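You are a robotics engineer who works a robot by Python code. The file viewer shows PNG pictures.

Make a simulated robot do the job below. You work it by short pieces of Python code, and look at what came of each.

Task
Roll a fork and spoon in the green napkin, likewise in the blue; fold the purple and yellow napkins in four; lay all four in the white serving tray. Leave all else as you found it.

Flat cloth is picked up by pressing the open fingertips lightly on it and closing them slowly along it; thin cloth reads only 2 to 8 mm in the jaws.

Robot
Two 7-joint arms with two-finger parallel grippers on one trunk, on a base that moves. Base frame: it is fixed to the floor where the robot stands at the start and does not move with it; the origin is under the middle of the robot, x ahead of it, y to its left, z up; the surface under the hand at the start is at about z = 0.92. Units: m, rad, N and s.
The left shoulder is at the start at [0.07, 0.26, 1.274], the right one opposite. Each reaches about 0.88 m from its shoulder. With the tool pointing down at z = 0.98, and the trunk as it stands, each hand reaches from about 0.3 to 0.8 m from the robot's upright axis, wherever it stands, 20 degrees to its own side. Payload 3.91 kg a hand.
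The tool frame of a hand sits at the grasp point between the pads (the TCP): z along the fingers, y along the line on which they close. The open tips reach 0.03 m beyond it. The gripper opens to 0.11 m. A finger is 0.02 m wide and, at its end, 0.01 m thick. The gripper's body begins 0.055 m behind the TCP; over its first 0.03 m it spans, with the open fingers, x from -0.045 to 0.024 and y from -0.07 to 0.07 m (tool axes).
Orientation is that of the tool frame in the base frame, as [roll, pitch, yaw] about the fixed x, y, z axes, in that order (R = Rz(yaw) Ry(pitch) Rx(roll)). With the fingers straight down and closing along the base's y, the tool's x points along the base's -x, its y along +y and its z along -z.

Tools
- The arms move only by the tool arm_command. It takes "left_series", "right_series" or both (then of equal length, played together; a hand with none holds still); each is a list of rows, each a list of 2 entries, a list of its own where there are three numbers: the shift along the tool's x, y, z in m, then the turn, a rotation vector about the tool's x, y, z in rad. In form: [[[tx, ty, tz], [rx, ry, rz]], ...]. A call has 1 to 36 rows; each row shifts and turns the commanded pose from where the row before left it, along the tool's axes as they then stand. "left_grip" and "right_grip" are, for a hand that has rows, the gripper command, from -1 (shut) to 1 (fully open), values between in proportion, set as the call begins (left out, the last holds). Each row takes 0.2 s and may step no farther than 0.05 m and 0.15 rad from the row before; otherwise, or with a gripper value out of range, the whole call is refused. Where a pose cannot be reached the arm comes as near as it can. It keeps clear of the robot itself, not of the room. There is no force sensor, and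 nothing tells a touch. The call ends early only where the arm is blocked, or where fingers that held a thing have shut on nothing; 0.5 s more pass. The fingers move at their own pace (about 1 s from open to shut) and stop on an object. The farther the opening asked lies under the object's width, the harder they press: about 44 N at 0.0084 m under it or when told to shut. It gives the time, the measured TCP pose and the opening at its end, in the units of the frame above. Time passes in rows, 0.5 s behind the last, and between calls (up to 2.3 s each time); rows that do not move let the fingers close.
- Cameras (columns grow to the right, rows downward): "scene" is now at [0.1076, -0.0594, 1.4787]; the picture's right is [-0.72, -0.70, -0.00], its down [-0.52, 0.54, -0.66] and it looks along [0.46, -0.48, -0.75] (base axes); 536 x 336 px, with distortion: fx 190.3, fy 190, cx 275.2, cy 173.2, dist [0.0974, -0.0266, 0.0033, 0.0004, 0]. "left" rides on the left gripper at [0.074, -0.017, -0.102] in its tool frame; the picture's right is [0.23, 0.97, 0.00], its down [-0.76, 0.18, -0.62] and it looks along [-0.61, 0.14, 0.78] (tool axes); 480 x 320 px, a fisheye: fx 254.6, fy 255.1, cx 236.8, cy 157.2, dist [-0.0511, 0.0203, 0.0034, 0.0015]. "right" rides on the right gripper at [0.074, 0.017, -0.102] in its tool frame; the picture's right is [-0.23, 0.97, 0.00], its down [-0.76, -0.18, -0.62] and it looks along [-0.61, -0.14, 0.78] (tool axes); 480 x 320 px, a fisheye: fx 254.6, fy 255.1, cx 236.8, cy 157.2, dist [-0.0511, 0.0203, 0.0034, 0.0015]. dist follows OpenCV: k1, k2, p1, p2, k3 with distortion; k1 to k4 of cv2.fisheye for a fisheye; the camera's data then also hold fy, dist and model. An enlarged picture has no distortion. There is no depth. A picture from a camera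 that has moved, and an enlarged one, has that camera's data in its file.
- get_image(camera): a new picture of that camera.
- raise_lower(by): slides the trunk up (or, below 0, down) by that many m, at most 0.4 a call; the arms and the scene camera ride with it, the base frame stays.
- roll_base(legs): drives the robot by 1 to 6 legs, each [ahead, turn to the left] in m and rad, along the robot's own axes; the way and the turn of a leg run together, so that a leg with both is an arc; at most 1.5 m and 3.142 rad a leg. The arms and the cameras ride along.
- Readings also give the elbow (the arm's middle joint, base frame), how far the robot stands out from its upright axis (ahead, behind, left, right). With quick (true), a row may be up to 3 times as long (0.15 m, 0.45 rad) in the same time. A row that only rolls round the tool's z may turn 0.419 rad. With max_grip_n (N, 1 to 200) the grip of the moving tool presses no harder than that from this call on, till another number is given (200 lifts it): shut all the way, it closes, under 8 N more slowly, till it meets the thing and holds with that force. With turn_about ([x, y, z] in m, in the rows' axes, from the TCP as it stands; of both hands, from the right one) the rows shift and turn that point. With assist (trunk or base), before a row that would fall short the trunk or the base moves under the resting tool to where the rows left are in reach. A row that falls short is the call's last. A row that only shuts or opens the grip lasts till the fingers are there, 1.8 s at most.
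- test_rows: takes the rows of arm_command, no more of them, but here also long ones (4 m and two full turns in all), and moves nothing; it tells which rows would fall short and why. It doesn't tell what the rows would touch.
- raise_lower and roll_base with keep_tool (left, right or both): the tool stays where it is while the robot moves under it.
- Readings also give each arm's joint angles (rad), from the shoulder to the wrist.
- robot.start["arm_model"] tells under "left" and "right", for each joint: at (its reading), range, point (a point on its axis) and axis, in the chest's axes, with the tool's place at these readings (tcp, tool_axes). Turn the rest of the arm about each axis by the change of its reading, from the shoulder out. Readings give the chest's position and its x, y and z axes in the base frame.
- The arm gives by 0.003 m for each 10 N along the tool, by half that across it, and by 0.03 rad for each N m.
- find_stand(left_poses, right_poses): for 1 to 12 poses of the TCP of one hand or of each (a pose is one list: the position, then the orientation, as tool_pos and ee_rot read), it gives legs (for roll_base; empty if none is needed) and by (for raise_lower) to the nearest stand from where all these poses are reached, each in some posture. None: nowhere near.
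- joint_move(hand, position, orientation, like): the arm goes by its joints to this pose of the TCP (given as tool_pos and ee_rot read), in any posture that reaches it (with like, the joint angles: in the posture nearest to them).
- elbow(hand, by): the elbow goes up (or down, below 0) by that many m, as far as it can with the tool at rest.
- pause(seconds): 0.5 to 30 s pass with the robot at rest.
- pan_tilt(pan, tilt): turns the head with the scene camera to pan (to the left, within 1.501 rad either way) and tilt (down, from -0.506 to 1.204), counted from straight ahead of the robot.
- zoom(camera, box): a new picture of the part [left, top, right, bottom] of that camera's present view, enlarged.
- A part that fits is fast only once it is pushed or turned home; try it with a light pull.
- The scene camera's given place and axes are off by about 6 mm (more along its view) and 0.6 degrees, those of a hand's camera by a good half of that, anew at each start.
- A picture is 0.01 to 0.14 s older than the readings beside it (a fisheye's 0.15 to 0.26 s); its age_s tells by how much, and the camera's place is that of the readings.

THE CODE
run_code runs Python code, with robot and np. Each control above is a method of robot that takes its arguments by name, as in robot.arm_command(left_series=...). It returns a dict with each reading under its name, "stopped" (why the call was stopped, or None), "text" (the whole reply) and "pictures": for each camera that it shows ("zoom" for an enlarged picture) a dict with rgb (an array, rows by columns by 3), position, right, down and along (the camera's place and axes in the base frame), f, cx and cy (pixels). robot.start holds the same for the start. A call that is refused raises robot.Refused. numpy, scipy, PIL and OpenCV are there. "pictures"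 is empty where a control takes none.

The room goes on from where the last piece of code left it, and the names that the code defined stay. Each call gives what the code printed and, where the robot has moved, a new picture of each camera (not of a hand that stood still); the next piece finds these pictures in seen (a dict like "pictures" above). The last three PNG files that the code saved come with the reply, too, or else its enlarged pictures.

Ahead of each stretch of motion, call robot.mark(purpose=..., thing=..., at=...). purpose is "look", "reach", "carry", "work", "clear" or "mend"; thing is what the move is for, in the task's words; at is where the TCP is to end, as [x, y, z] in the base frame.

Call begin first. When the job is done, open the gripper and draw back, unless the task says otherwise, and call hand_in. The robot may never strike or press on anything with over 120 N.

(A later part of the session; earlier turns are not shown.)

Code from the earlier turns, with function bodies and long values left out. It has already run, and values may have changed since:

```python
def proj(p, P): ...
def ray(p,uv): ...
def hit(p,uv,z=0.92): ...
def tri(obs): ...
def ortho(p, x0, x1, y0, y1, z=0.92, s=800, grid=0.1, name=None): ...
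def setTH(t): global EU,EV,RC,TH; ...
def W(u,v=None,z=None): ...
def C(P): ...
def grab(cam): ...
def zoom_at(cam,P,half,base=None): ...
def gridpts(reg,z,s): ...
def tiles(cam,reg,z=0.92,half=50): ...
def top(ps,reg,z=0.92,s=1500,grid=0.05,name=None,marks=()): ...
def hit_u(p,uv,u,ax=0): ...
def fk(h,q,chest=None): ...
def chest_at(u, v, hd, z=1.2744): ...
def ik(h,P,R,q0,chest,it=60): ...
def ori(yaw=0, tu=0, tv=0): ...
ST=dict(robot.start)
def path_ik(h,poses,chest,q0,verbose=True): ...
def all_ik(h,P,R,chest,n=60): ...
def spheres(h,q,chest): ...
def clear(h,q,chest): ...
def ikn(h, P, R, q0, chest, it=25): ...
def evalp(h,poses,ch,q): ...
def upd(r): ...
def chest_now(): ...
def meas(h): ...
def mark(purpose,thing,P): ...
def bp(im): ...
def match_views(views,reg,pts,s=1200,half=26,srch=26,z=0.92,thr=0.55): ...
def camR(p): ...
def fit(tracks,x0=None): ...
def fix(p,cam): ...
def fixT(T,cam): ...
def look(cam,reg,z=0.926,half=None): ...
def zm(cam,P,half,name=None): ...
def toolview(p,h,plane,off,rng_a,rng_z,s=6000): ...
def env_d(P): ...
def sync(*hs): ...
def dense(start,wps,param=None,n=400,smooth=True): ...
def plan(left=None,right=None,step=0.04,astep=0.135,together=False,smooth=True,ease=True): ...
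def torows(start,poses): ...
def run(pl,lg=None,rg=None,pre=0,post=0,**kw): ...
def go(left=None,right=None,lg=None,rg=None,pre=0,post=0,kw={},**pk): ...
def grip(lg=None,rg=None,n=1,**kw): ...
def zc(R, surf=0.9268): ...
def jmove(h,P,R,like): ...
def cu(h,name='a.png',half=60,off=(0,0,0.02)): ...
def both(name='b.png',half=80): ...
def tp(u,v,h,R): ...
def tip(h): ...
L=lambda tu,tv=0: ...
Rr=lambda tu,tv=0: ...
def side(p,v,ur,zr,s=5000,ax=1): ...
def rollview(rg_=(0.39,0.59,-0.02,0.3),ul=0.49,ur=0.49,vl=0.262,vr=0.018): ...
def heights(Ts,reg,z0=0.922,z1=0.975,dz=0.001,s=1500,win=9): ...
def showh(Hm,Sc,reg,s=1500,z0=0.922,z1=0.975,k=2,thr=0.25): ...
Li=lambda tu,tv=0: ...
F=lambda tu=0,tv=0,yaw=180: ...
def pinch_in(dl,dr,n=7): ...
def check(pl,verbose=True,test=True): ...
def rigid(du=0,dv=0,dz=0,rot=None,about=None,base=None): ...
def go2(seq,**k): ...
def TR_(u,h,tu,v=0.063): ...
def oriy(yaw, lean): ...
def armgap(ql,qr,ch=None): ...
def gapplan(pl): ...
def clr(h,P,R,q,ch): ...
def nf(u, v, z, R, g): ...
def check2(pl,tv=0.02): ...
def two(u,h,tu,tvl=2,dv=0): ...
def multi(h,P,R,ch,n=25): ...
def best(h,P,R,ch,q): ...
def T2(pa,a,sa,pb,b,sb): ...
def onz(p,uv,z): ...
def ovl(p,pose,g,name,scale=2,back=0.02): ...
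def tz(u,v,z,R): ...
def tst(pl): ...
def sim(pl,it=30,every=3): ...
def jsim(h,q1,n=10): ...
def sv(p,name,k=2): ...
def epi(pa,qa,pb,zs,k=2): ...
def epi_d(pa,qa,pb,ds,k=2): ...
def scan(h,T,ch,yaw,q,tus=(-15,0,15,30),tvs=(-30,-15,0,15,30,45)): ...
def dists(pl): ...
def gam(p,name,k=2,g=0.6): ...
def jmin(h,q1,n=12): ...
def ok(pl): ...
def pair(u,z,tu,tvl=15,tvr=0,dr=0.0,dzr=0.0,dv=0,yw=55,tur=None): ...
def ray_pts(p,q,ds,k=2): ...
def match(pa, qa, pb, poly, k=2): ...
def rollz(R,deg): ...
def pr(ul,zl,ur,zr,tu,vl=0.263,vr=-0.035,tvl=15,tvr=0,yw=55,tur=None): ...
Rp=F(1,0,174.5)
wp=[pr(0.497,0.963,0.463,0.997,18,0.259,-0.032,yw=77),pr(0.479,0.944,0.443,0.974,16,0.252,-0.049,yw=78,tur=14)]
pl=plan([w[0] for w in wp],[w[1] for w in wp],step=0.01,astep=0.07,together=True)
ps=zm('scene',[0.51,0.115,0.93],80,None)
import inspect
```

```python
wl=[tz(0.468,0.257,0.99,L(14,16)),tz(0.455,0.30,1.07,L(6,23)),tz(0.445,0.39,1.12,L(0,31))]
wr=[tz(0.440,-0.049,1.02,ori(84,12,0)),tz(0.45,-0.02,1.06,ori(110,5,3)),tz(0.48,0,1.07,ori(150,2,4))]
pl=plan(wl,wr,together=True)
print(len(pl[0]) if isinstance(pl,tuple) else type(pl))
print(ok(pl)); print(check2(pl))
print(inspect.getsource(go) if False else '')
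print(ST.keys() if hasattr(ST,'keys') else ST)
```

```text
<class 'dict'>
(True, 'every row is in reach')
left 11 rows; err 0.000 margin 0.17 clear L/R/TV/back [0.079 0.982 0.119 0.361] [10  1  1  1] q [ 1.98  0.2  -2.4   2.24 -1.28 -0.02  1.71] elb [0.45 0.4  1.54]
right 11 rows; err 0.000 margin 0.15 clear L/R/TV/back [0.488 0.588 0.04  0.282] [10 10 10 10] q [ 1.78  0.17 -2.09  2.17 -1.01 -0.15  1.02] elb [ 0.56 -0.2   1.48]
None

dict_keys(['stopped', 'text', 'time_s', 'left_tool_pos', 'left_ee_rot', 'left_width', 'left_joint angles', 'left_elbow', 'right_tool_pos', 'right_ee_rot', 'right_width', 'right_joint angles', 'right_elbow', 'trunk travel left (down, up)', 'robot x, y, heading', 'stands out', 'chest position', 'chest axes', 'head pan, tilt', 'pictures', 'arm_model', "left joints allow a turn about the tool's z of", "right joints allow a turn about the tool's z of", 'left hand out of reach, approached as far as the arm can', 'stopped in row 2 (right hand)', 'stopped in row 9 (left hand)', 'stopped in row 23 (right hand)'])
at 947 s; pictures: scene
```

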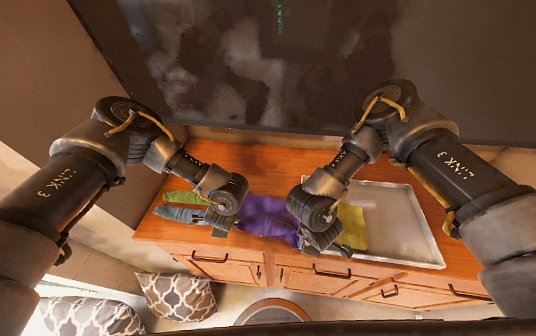

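```python
mark('clear','purple napkin',(0.48,0,1.07))
grip(0.026,0.026,2)
pl=plan(wl,wr,together=True)
run(pl)
pz=zm('scene',(0.53,0.08,0.93),95,'a.png')
```

```text
left t948.2 at [0.4719 0.247  0.9647] dev mm [-0.6  1.1 -1.6] rot [-0.007 -0.004  0.   ] w 0.0259 elb [0.47 0.36 1.35] cl [0.12  0.988 0.126]
right t948.2 at [ 0.438  -0.0497  0.9981] dev mm [ 0.8 -0.7  0.8] rot [-0.006 -0.002 -0.002] w 0.0259 elb [ 0.56 -0.15  1.38] cl [0.516 0.62  0.045]
left t950.9 at [0.4438 0.38   1.139 ] dev mm [-1.2  2.4 -1.6] rot [-0.005 -0.003 -0.002] w 0.0259 elb [0.45 0.41 1.53] cl [0.067 1.059 0.155]
right t950.9 at [ 0.4797 -0.0024  1.095 ] dev mm [ 0.5 -0.8  1.1] rot [-0.001  0.001  0.002] w 0.0259 elb [ 0.56 -0.21  1.47] cl [0.488 0.583 0.039]
at 951 s; pictures: scene, right, left, a.png
```

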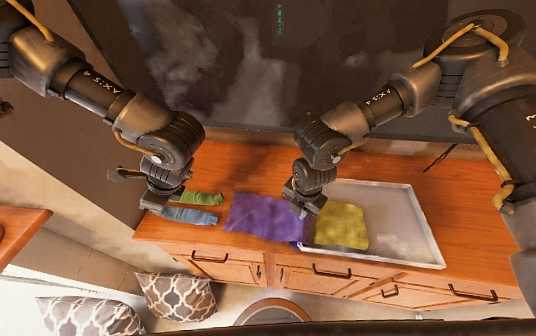

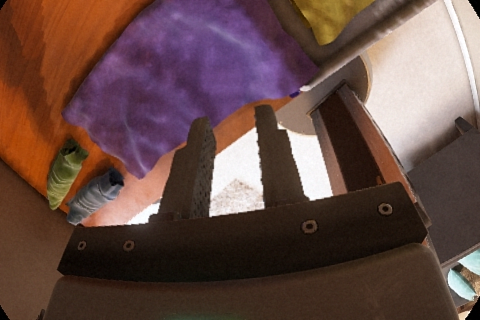

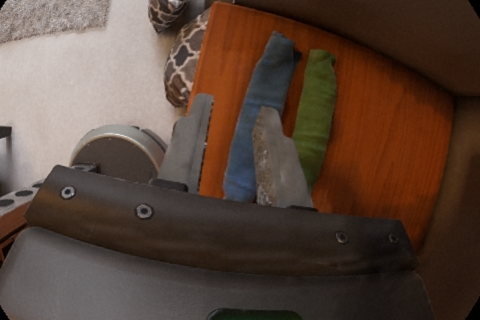

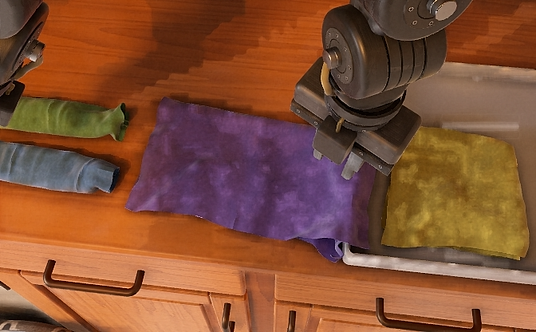

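```python
pa=zm('scene',(0.47,-0.0,0.94),36,'a.png')
pb=zm('scene',(0.53,0.2,0.93),45,'b.png')
pc=zm('right',(0.5,0.02,0.94),130,'c.png')
for px in [(162,97),(128,207),(200,213),(300,237),(335,260),(368,247),(315,123)]:
    print(px, np.round(C(onz(pz,px,0.93)) ,3), np.round(onz(pz,px,0.93),3))
```

```text
(162, 97) [0.471 0.485 0.93 ] [0.628 0.25  0.93 ]
(128, 207) [0.313 0.417 0.93 ] [0.456 0.253 0.93 ]
(200, 213) [0.354 0.332 0.93 ] [0.459 0.159 0.93 ]
(300, 237) [0.393 0.206 0.93 ] [0.443 0.028 0.93 ]
(335, 260) [0.39  0.156 0.93 ] [ 0.42  -0.017  0.93 ]
(368, 247) [0.425 0.127 0.93 ] [ 0.44  -0.057  0.93 ]
(315, 123) [0.548 0.267 0.93 ] [0.61 0.02 0.93]
at 951 s; pictures: a.png, b.png, c.png
```

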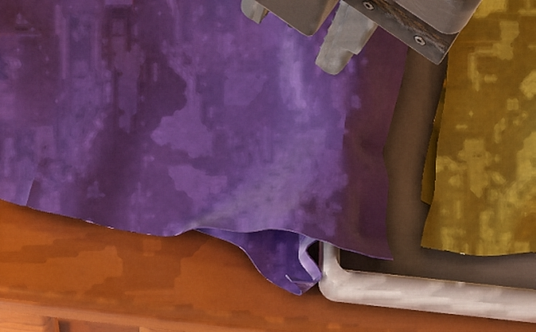

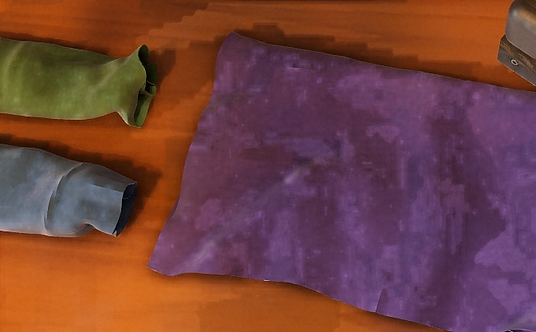

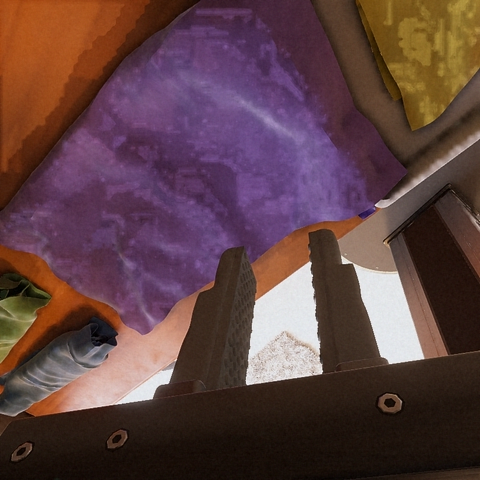

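```python
pr_=zm('right',(0.56,0.0,0.94),150,'c.png')
for px,z in [((0,212),.93),((50,152),.93),((100,95),.935),((165,28),.95),((198,3),.96),((143,333),.928),((190,298),.928),((250,262),.928),((320,222),.94),((407,168),.958)]:
    print(px,z,np.round(onz(pc,px,z),3))
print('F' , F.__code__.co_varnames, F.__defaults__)
try: print(Rp)
except Exception as e: print(e)
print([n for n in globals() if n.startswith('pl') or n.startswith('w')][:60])
```

```text
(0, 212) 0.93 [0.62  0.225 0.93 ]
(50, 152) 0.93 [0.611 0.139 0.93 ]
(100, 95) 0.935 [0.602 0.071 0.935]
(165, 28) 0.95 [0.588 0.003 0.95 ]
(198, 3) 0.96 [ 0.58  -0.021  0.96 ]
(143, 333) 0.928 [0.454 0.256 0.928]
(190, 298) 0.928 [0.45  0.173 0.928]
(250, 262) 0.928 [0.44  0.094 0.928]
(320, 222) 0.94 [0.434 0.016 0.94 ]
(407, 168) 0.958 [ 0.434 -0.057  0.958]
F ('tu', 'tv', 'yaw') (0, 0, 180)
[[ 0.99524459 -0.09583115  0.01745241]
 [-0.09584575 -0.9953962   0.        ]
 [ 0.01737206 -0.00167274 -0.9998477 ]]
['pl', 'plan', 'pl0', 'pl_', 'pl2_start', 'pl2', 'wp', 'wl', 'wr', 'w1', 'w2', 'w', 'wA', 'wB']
at 951 s; pictures: c.png
```

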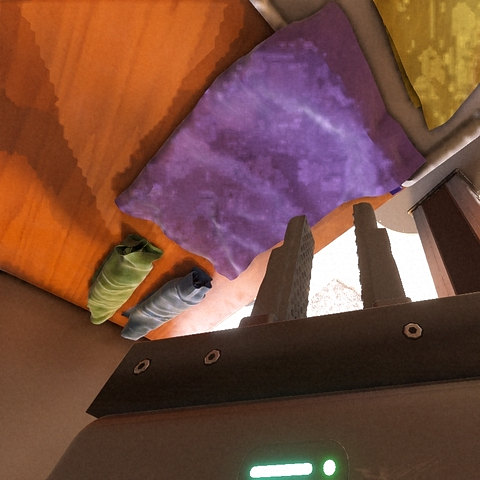

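```python
for px,z in [((115,203),.932),((160,150),.932),((205,92),.935),((243,55),.945),((275,33),.958),((335,3),.955),((360,50),.955),((385,105),.955),((425,160),.958),((234,279),.928),((180,235),.928),((145,220),.928)]:
    print(px,z,np.round(onz(pr_,px,z),3))
pd=zm('right',(0.58,-0.04,0.95),60,'c.png')
pe=zm('right',(0.44,-0.02,0.95),50,'b.png')
```

```text
(115, 203) 0.932 [0.622 0.253 0.932]
(160, 150) 0.932 [0.61  0.144 0.932]
(205, 92) 0.935 [0.603 0.058 0.935]
(243, 55) 0.945 [0.591 0.008 0.945]
(275, 33) 0.958 [ 0.579 -0.024  0.958]
(335, 3) 0.955 [ 0.561 -0.065  0.955]
(360, 50) 0.955 [ 0.531 -0.062  0.955]
(385, 105) 0.955 [ 0.49  -0.055  0.955]
(425, 160) 0.958 [ 0.432 -0.056  0.958]
(234, 279) 0.928 [0.45  0.253 0.928]
(180, 235) 0.928 [0.545 0.239 0.928]
(145, 220) 0.928 [0.588 0.253 0.928]
at 951 s; pictures: c.png, b.png
```

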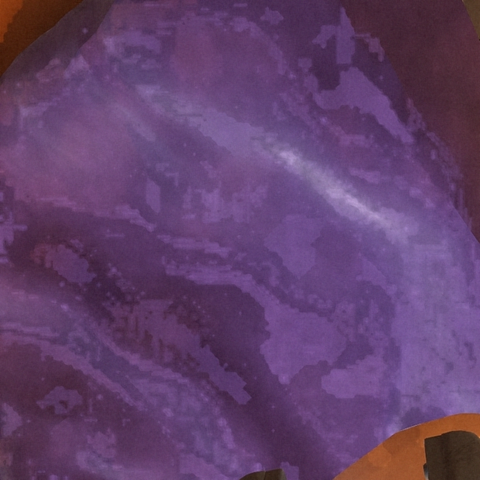

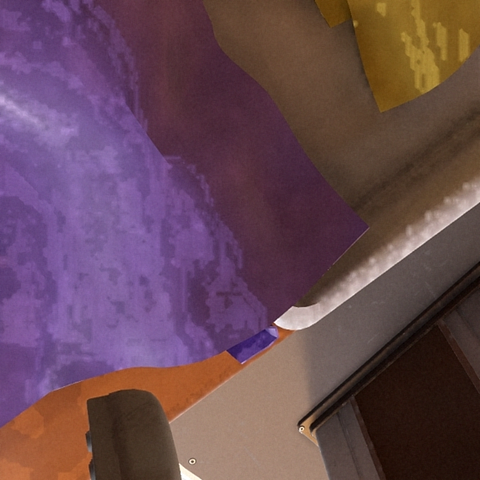

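```python
Rp=F(1,0,175.3)
U,V=0.525,0.089
wr=[tp(0.515,0.07,0.085,ori(168,1,1)),tp(U,V,0.035,Rp),tp(U,V,0.012,Rp)]
pl=plan(None,wr)
print(ok(pl)); check2(pl)
try: print(gapplan(pl))
except Exception as e: print(e)
print(np.round(Rp,3))
```

```text
(True, 'every row is in reach')
right 6 rows; err 0.000 margin 0.31 clear L/R/TV/back [0.391 0.598 0.039 0.281] [4 0 0 0] q [ 1.46 -0.09 -2.14  1.51 -1.01 -0.09  0.27] elb [ 0.54 -0.11  1.36]
arm gap min 0.090 at row 3, end 0.110
None
[[ 0.996 -0.082  0.017]
 [-0.082 -0.997  0.   ]
 [ 0.017 -0.001 -1.   ]]
at 951 s; pictures: scene
```

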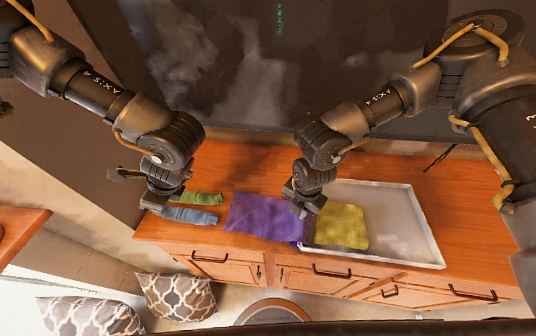

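```python
mark('reach','purple napkin',(U,V,0.955))
run(pl,rg=0.085)
print(tip('right'))
cu('right','c.png',130)
```

```text
right t953.4 at [0.5259 0.087  0.9639] dev mm [ 1.3 -2.   0.7] rot [-0.004 -0.007 -0.   ] w 0.0851 elb [ 0.54 -0.1   1.36] cl [0.393 0.628 0.058]
[0.52649917 0.08694126 0.93990753]
at 953 s; pictures: scene, right, c.png
```

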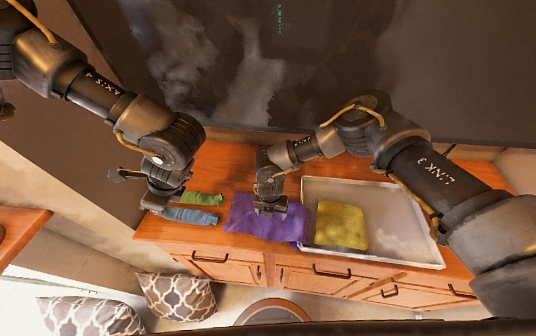

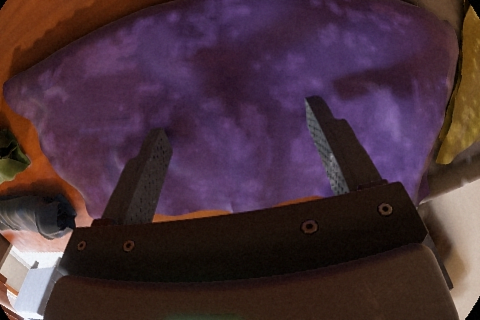

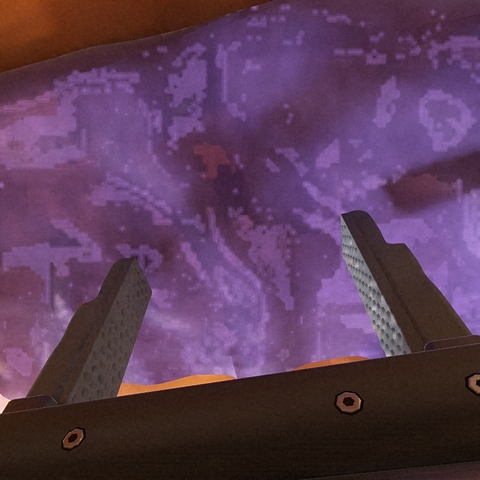

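```python
go(None,[tp(U,V,-0.0028,Rp)],step=0.01)
grip(None,0.0,1,max_grip_n=7)
print(ST['right_width'],tip('right'))
grip(None,0.0,2,max_grip_n=25)
print(ST['right_width'])
cu('right','c.png',70)
pz=zm('scene',(0.53,0.08,0.93),70,'a.png')
```

```text
right t954.3 at [0.5264 0.0874 0.9513] dev mm [ 1.8 -1.6  2.9] rot [-0.002 -0.008 -0.   ] w 0.085 elb [ 0.54 -0.1   1.35] cl [0.393 0.628 0.061]
right t959.8 at [0.5265 0.0874 0.9513] dev mm [ 1.9 -1.6  2.9] rot [-0.002 -0.003 -0.003] w 0.0119 elb [ 0.54 -0.1   1.35] cl [0.392 0.628 0.06 ]
0.0119 [0.52700386 0.08735312 0.92730529]
right t960.6 at [0.5266 0.0877 0.9513] dev mm [ 2.  -1.3  2.9] rot [-0.    -0.004 -0.003] w 0.0108 elb [ 0.54 -0.1   1.35] cl [0.393 0.629 0.06 ]
0.0108
at 961 s; pictures: scene, right, c.png, a.png
```

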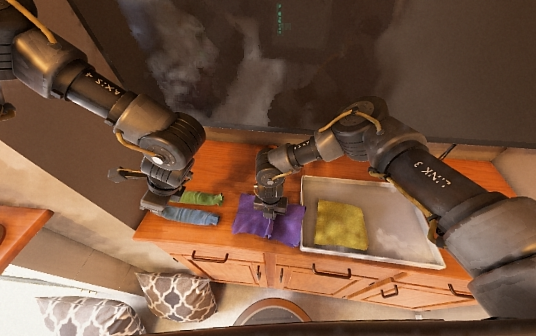

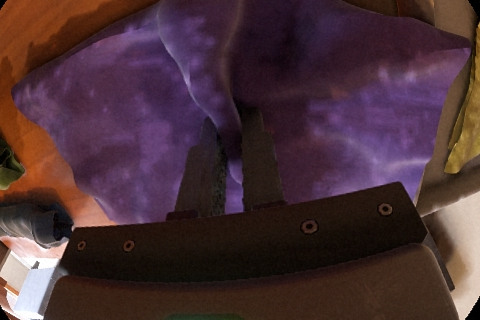

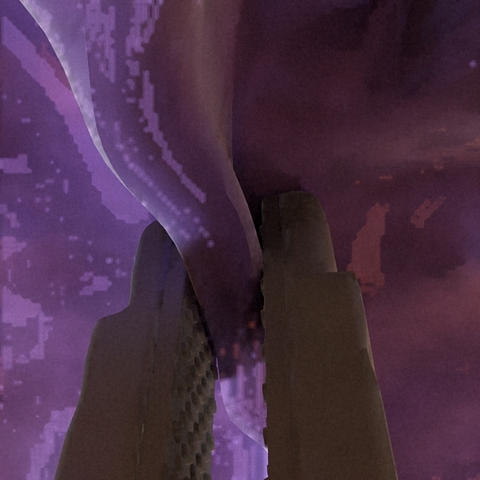

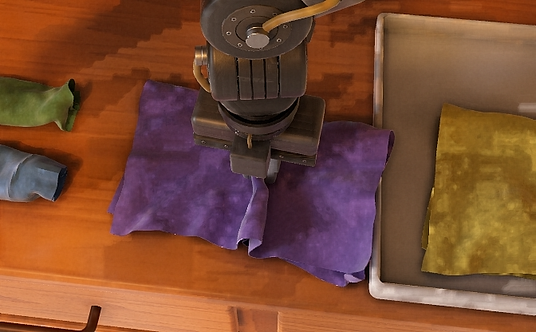

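```python
mark('work','purple napkin',(U,V,1.035))
go(None,[tp(U,V,0.04,Rp),tp(U,V,0.085,Rp)],step=0.015)
print(ST['right_width'])
cu('right','c.png',110)
pz=zm('scene',(0.50,0.08,0.96),50,'a.png')
```

```text
right t962.5 at [0.5264 0.087  1.0367] dev mm [ 1.8 -2.   0.5] rot [-0.002 -0.003 -0.003] w 0.0107 elb [ 0.55 -0.12  1.42] cl [0.393 0.628 0.05 ]
0.0107
at 963 s; pictures: scene, right, c.png, a.png
```

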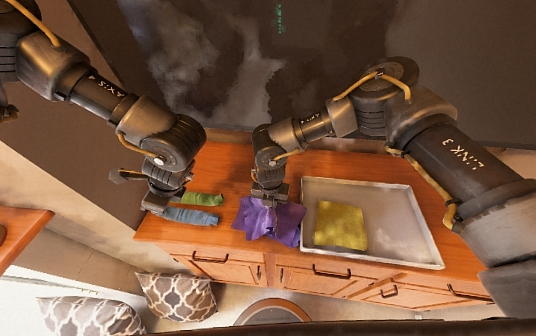

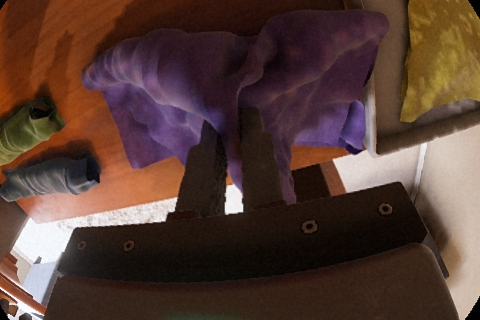

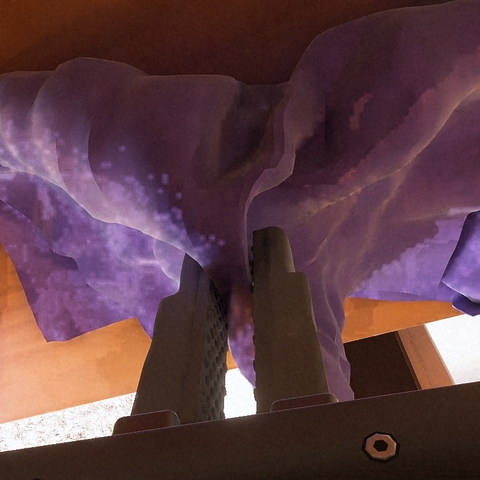

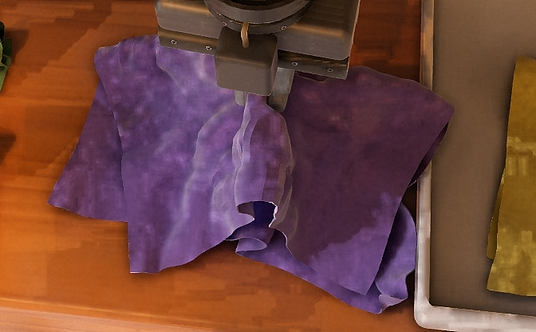

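```python
pa=zm('scene',(0.47,0.06,0.95),28,'a.png')
gam(pa,'a.png',2,0.6)
pb=zm('right',(0.46,0.0,0.94),70,'b.png'); gam(pb,'b.png',2,0.6)
pc=zm('left',(0.5,0.15,0.95),70,'c.png') if False else None
for px,z in [((50,203),.928),((236,252),.93),((383,313),.93),((413,290),.93),((405,207),.94),((100,47),.94),((450,108),.95)]:
    print(px,np.round(onz(pz,px,z),3))
```

```text
(50, 203) [0.472 0.229 0.928]
(236, 252) [0.451 0.095 0.93 ]
(383, 313) [ 0.423 -0.006  0.93 ]
(413, 290) [ 0.44  -0.025  0.93 ]
(405, 207) [ 0.492 -0.017  0.94 ]
(100, 47) [0.592 0.22  0.94 ]
(450, 108) [ 0.566 -0.045  0.95 ]
at 963 s; pictures: a.png, b.png
```

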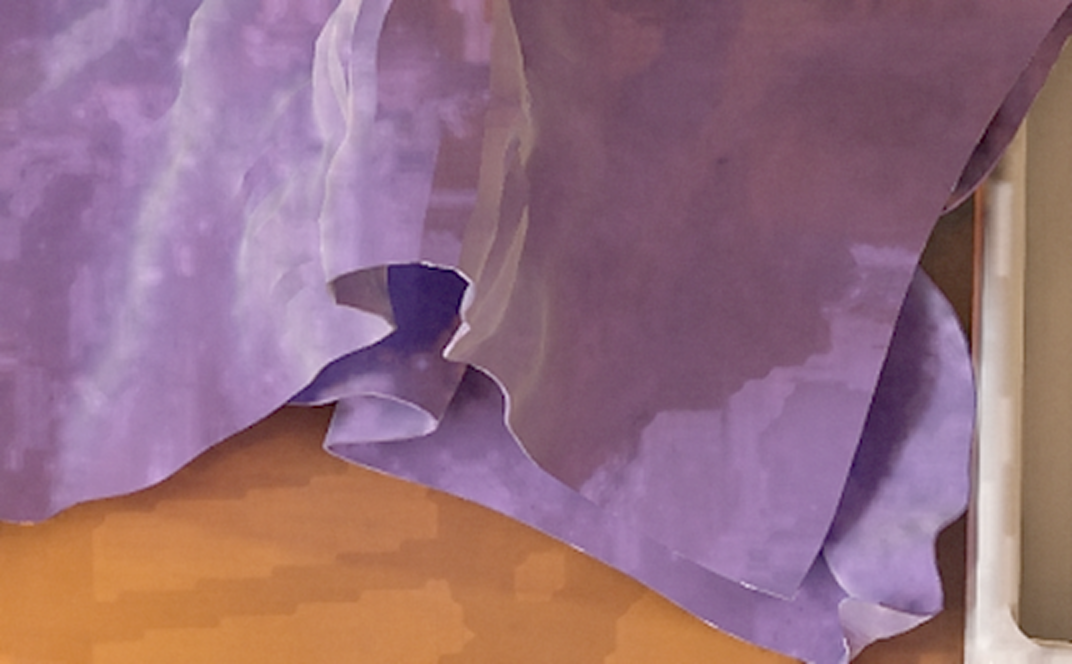

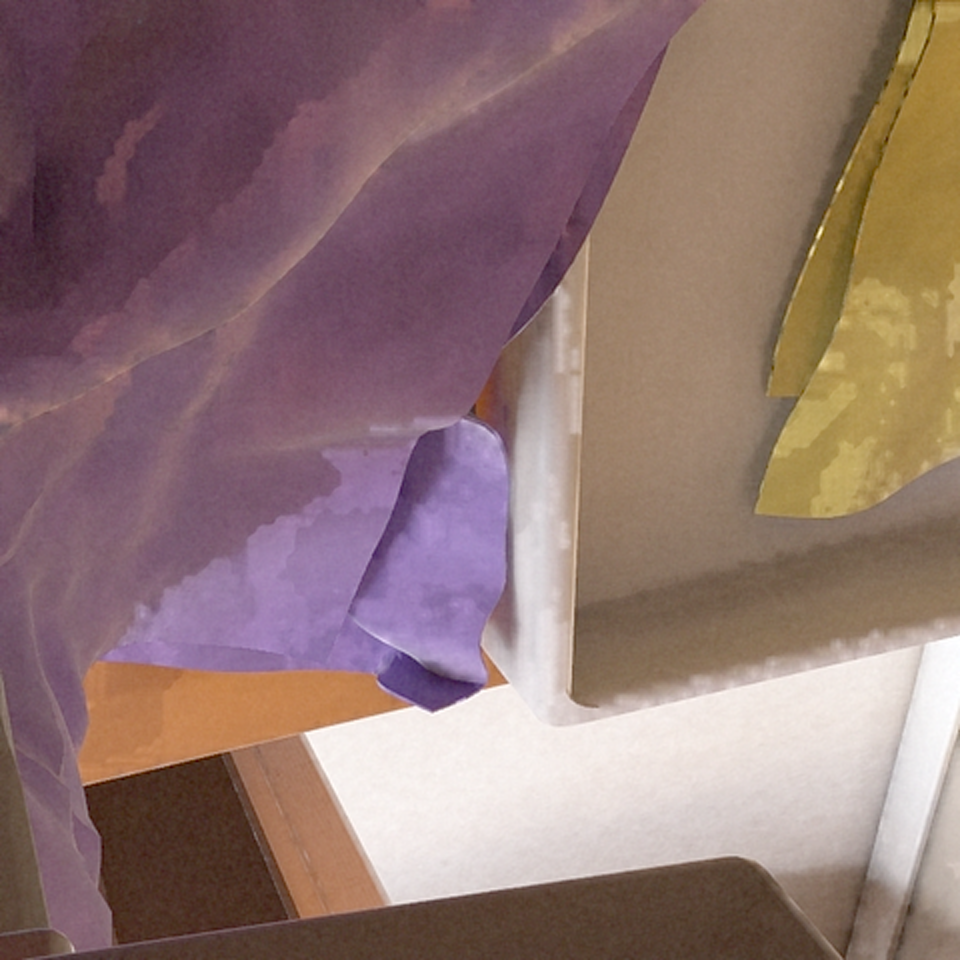

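```python
go(None,[tp(U,V,0.045,Rp)],step=0.015)
cu('right','c.png',110)
pz=zm('scene',(0.48,0.08,0.95),36,'a.png'); gam(pz,'a.png',2,0.6)
```

```text
right t964.5 at [0.5264 0.0877 0.9971] dev mm [ 1.8 -1.3  0.9] rot [-0.002 -0.003 -0.003] w 0.0107 elb [ 0.55 -0.11  1.39] cl [0.392 0.628 0.053]
at 965 s; pictures: scene, right, c.png, a.png
```

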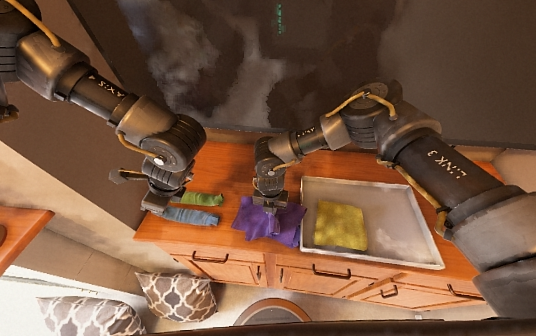

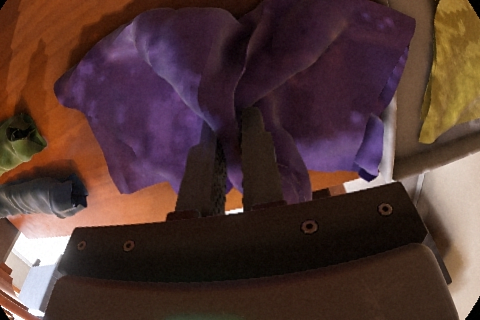

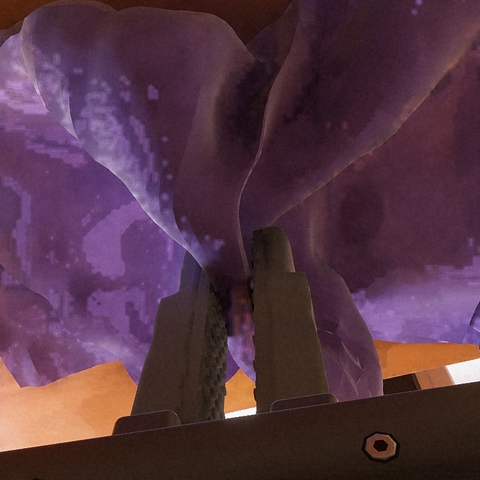

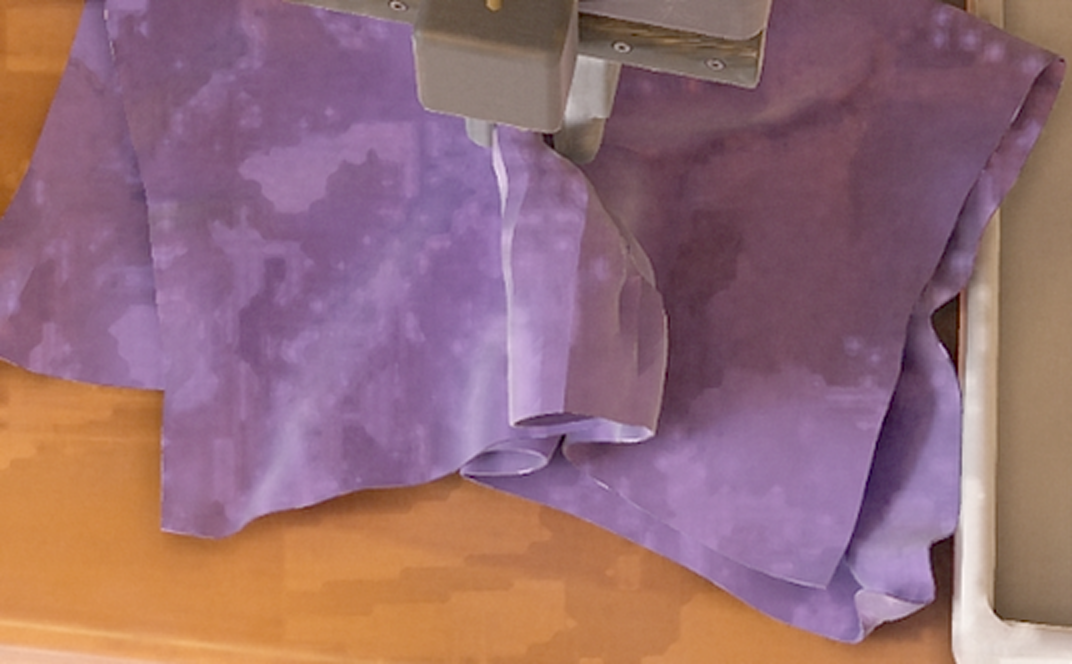

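```python
mark('reach','purple napkin',(U,V-0.002,0.96))
go(None,[tp(U,V-0.002,0.010,Rp)],rg=0.056,pre=1,step=0.012,kw=dict(max_grip_n=25))
cu('right','c.png',110)
pz=zm('scene',(0.48,0.08,0.95),36,'a.png'); gam(pz,'a.png',2,0.6)
```

```text
right t966.5 at [0.5262 0.0854 0.9622] dev mm [ 1.6 -1.6  1. ] rot [-0.002 -0.003 -0.003] w 0.0557 elb [ 0.54 -0.11  1.36] cl [0.394 0.628 0.058]
at 967 s; pictures: scene, right, c.png, a.png
```

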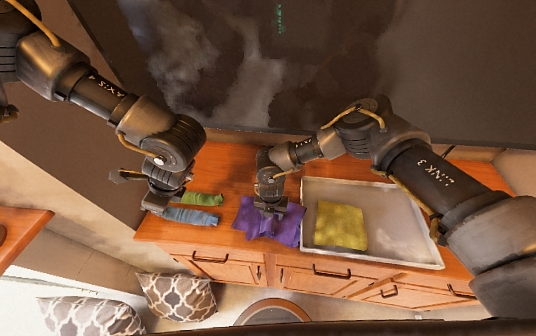

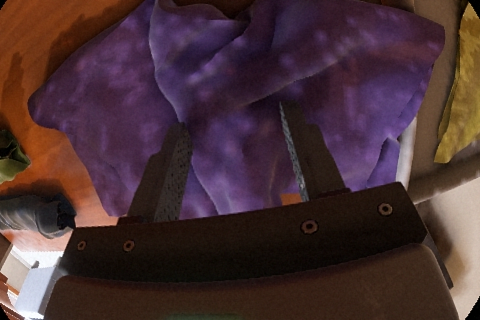

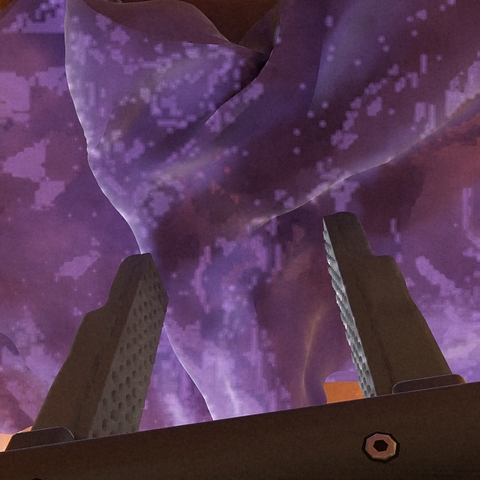

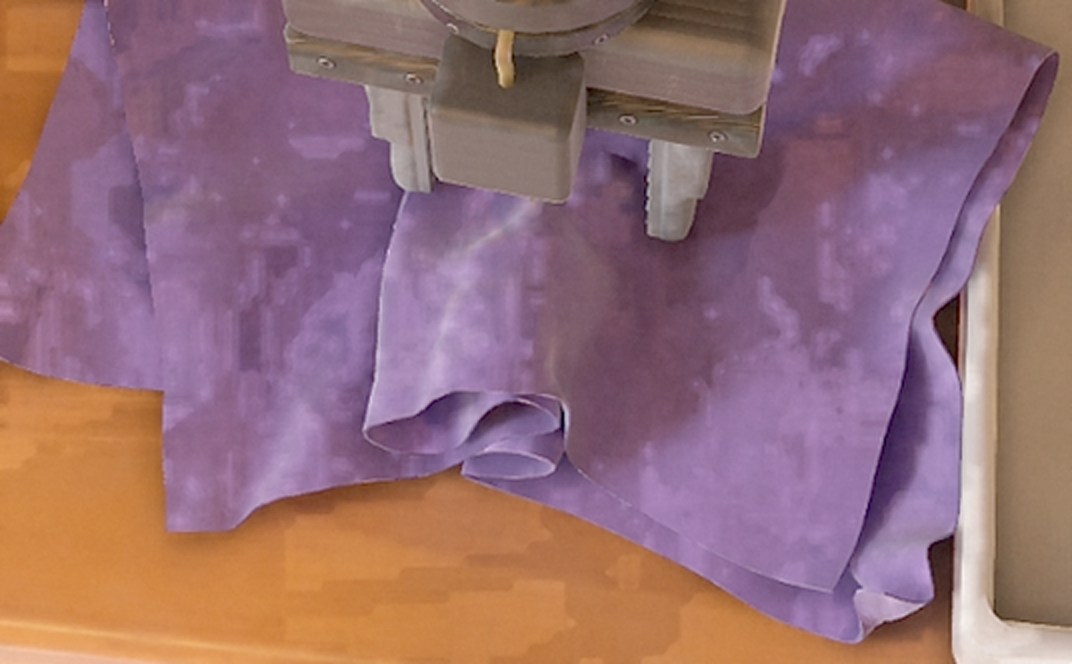

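```python
pw=zm('scene',(0.50,0.09,0.94),50,'a.png'); gam(pw,'a.png',2,0.6)
for px,z in [((165,530),.929),((232,528),.929),((350,487),.932),((460,468),.935),((162,390),.93),((145,200),.935),((0,358),.928),((835,590),.936),((700,545),.932),((575,465),.935),((870,480),.94),((915,310),.945),((860,640),.928),((935,600),.94),((465,475),.93),((555,460),.94),((370,440),.95)]:
    print(px,np.round(onz(pz,(px[0]/2,px[1]/2),z),3))
```

```text
(165, 530) [0.429 0.165 0.929]
(232, 528) [0.432 0.149 0.929]
(350, 487) [0.444 0.122 0.932]
(460, 468) [0.451 0.095 0.935]
(162, 390) [0.463 0.173 0.93 ]
(145, 200) [0.511 0.187 0.935]
(0, 358) [0.468 0.215 0.928]
(835, 590) [0.431 0.002 0.936]
(700, 545) [0.44  0.035 0.932]
(575, 465) [0.455 0.067 0.935]
(870, 480) [ 0.457 -0.004  0.94 ]
(915, 310) [ 0.5   -0.013  0.945]
(860, 640) [ 0.423 -0.005  0.928]
(935, 600) [ 0.431 -0.021  0.94 ]
(465, 475) [0.451 0.094 0.93 ]
(555, 460) [0.453 0.072 0.94 ]
(370, 440) [0.45  0.117 0.95 ]
at 967 s; pictures: a.png
```

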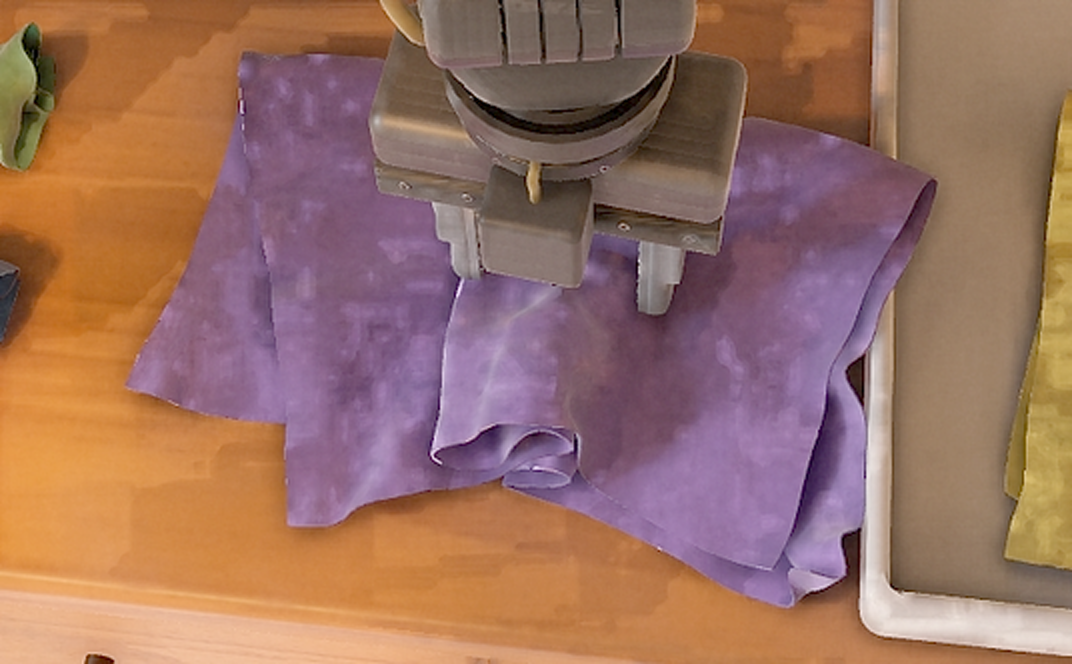

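```python
Rq=F(2,0,176)
wr=[tp(U,V-0.002,0.05,Rp),tp(0.49,0.055,0.058,Rq),tp(0.461,0.036,0.035,Rq),tp(0.461,0.036,0.014,Rq)]
pl=plan(None,wr,step=0.025)
print(ok(pl)); check2(pl)
mark('mend','purple napkin',(0.461,0.036,0.965))
run(pl,rg=0.04)
cu('right','c.png',90)
pz=zm('scene',(0.47,0.04,0.95),32,'a.png'); gam(pz,'a.png',2,0.6)
```

```text
(True, 'every row is in reach')
right 8 rows; err 0.000 margin 0.32 clear L/R/TV/back [0.393 0.621 0.045 0.287] [1 7 4 4] q [ 1.42  0.01 -2.13  1.83 -1.07 -0.32  0.45] elb [ 0.55 -0.14  1.35]
right t968.5 at [0.4616 0.0346 0.9656] dev mm [ 1.4 -1.4  0.4] rot [-0.003 -0.002 -0.002] w 0.0417 elb [ 0.55 -0.14  1.36] cl [0.445 0.622 0.05 ]
at 969 s; pictures: scene, right, c.png, a.png
```

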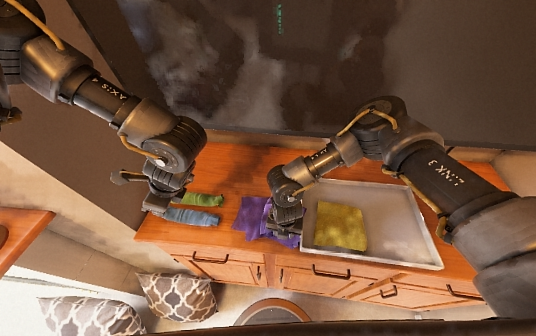

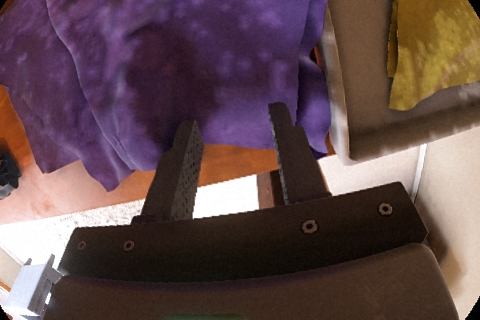

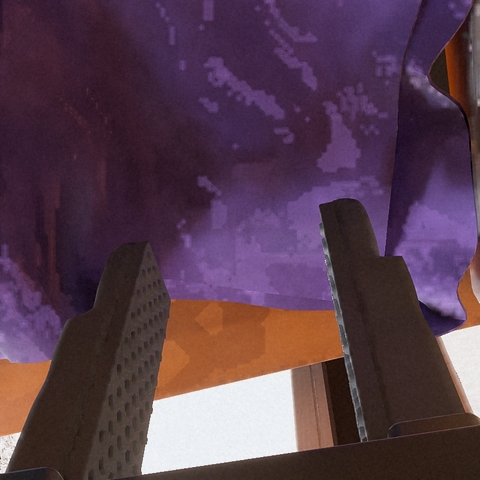

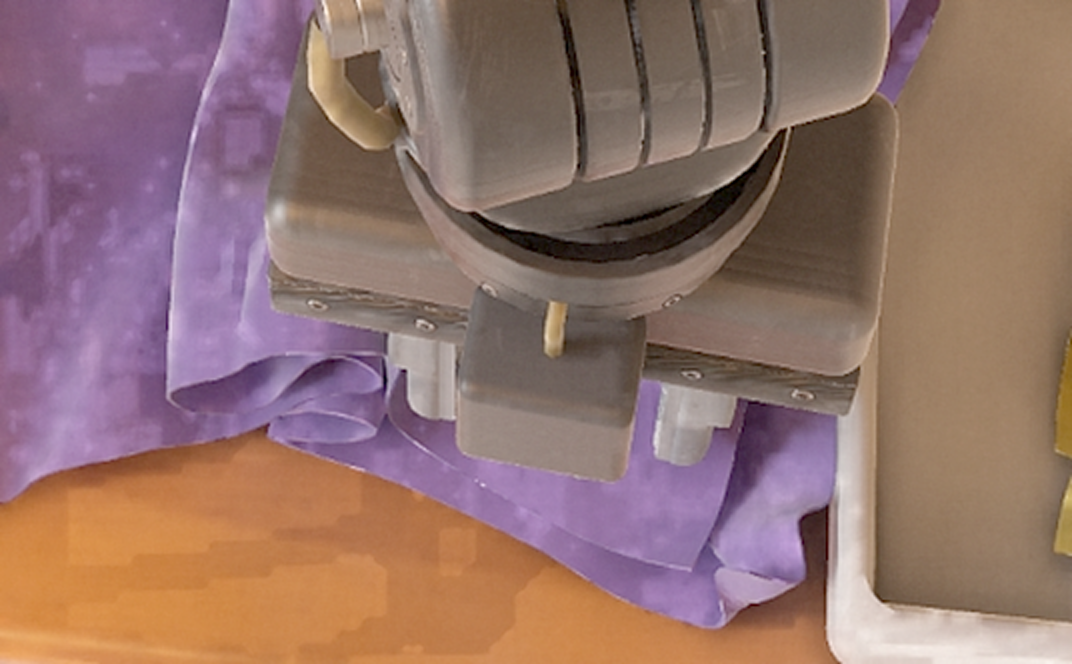

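```python
go(None,[tp(0.460,0.036,-0.0012,Rq)],step=0.01)
grip(None,0.0,1,max_grip_n=7)
print(ST['right_width'],tip('right'))
grip(None,0.0,1,max_grip_n=20)
print(ST['right_width'])
go(None,[tp(0.460,0.033,0.024,Rq)],step=0.012)
cu('right','c.png',90)
pz=zm('scene',(0.47,0.04,0.95),32,'a.png'); gam(pz,'a.png',2,0.6)
```

```text
right t969.8 at [0.4609 0.0347 0.9519] dev mm [ 1.7 -1.3  1.9] rot [-0.003 -0.002 -0.002] w 0.0398 elb [ 0.55 -0.14  1.34] cl [0.445 0.623 0.053]
right t972.6 at [0.4607 0.0351 0.9519] dev mm [ 1.6 -0.9  1.9] rot [-0.001 -0.003 -0.001] w 0.002 elb [ 0.55 -0.14  1.34] cl [0.445 0.623 0.053]
0.002 [0.46164418 0.03506352 0.92791736]
right t972.9 at [0.4607 0.0352 0.9518] dev mm [ 1.5 -0.8  1.8] rot [-0.001 -0.003 -0.001] w 0.002 elb [ 0.55 -0.14  1.34] cl [0.445 0.623 0.053]
0.002
right t974.2 at [0.4607 0.0311 0.976 ] dev mm [ 1.5 -1.9  0.8] rot [-0.003 -0.005 -0.002] w 0.002 elb [ 0.55 -0.14  1.36] cl [0.449 0.621 0.048]
at 974 s; pictures: scene, right, c.png, a.png
```

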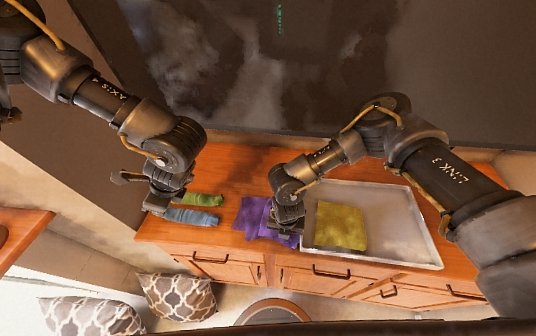

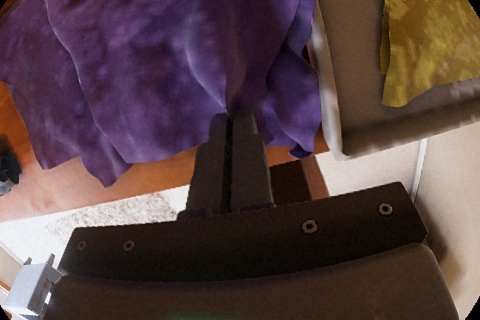

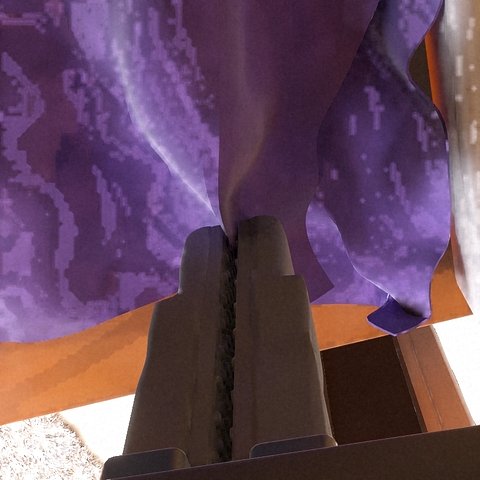

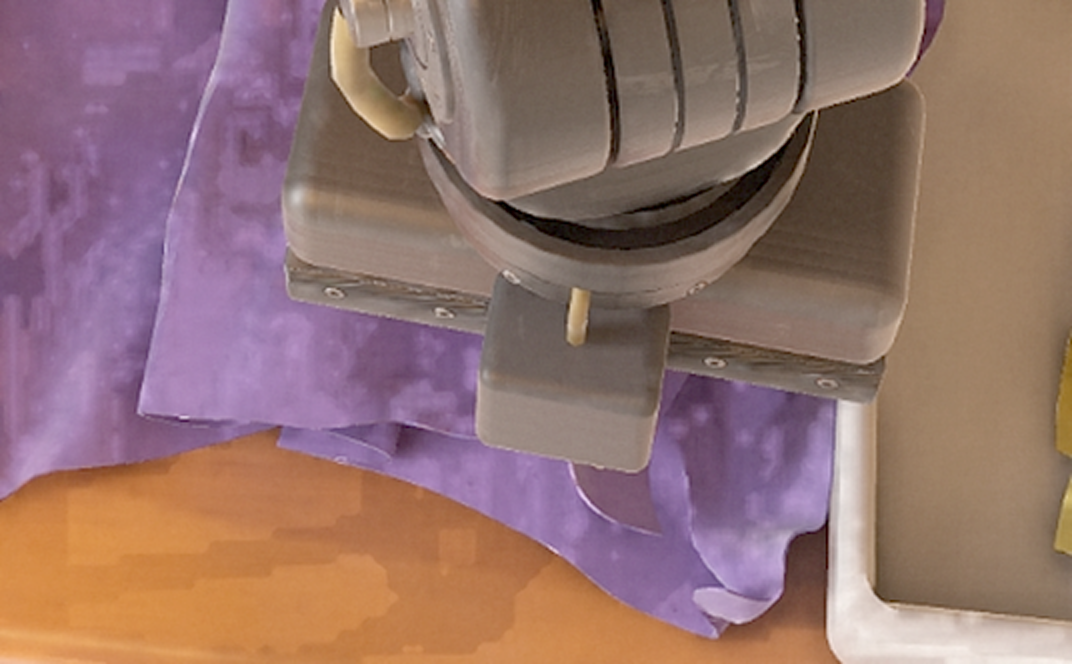

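```python
go(None,[tp(0.456,0.004,0.034,Rq)],step=0.012)
cu('right','c.png',110)
pz=zm('scene',(0.47,0.06,0.95),38,'a.png'); gam(pz,'a.png',2,0.6)
```

```text
right t975.3 at [0.4566 0.0019 0.9858] dev mm [ 1.5 -2.1  0.6] rot [-0.003 -0.005 -0.001] w 0.002 elb [ 0.56 -0.17  1.37] cl [0.478 0.612 0.043]
at 976 s; pictures: scene, right, c.png, a.png
```

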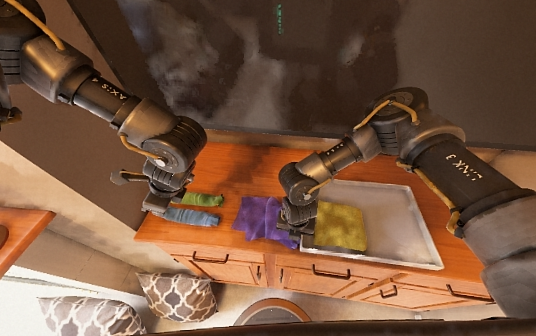

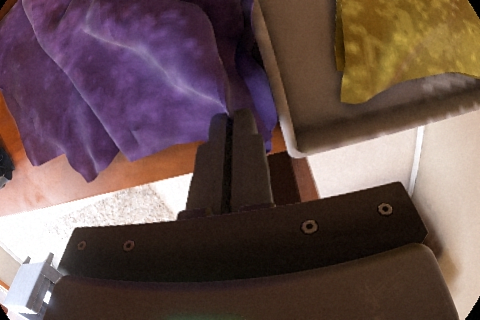

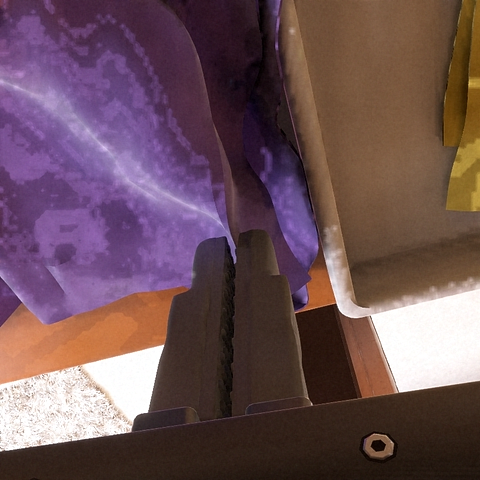

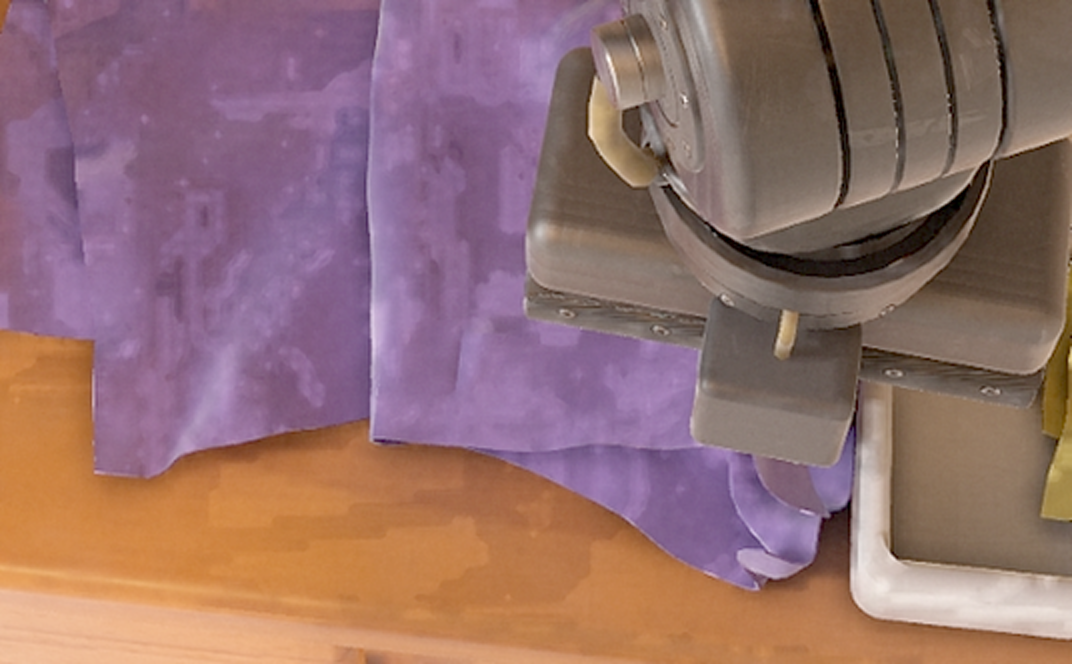

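```python
wr=[tp(0.456,0.006,0.06,Rq),tp(0.452,0.08,0.066,Rq),tp(0.451,0.146,0.04,Rq),tp(0.451,0.146,0.014,Rq)]
pl=plan(None,wr,step=0.03)
print(ok(pl)); check2(pl); gapplan(pl)
pl2=plan(None,wr+[tp(0.49,0.215,0.02,Rq),tp(0.49,0.215,0.05,Rq)],step=0.03); gapplan(pl2)
run(pl,rg=0.036,pre=2)
cu('right','c.png',110)
pz=zm('scene',(0.50,0.09,0.94),50,'a.png'); gam(pz,'a.png',2,0.6)
```

```text
(True, 'every row is in reach')
right 8 rows; err 0.000 margin 0.14 clear L/R/TV/back [0.334 0.612 0.041 0.283] [6 0 0 0] q [ 1.38 -0.26 -2.08  1.5  -1.11 -0.19  0.43] elb [ 0.51 -0.05  1.34]
arm gap min 0.031 at row 6, end 0.037
arm gap min -0.027 at row 11, end -0.027
right t978.5 at [0.4516 0.1442 0.9651] dev mm [ 1.4 -1.8 -0.1] rot [-0.003 -0.003 -0.002] w 0.036 elb [ 0.51 -0.05  1.34] cl [0.336 0.628 0.088]
at 978 s; pictures: scene, right, c.png, a.png
```

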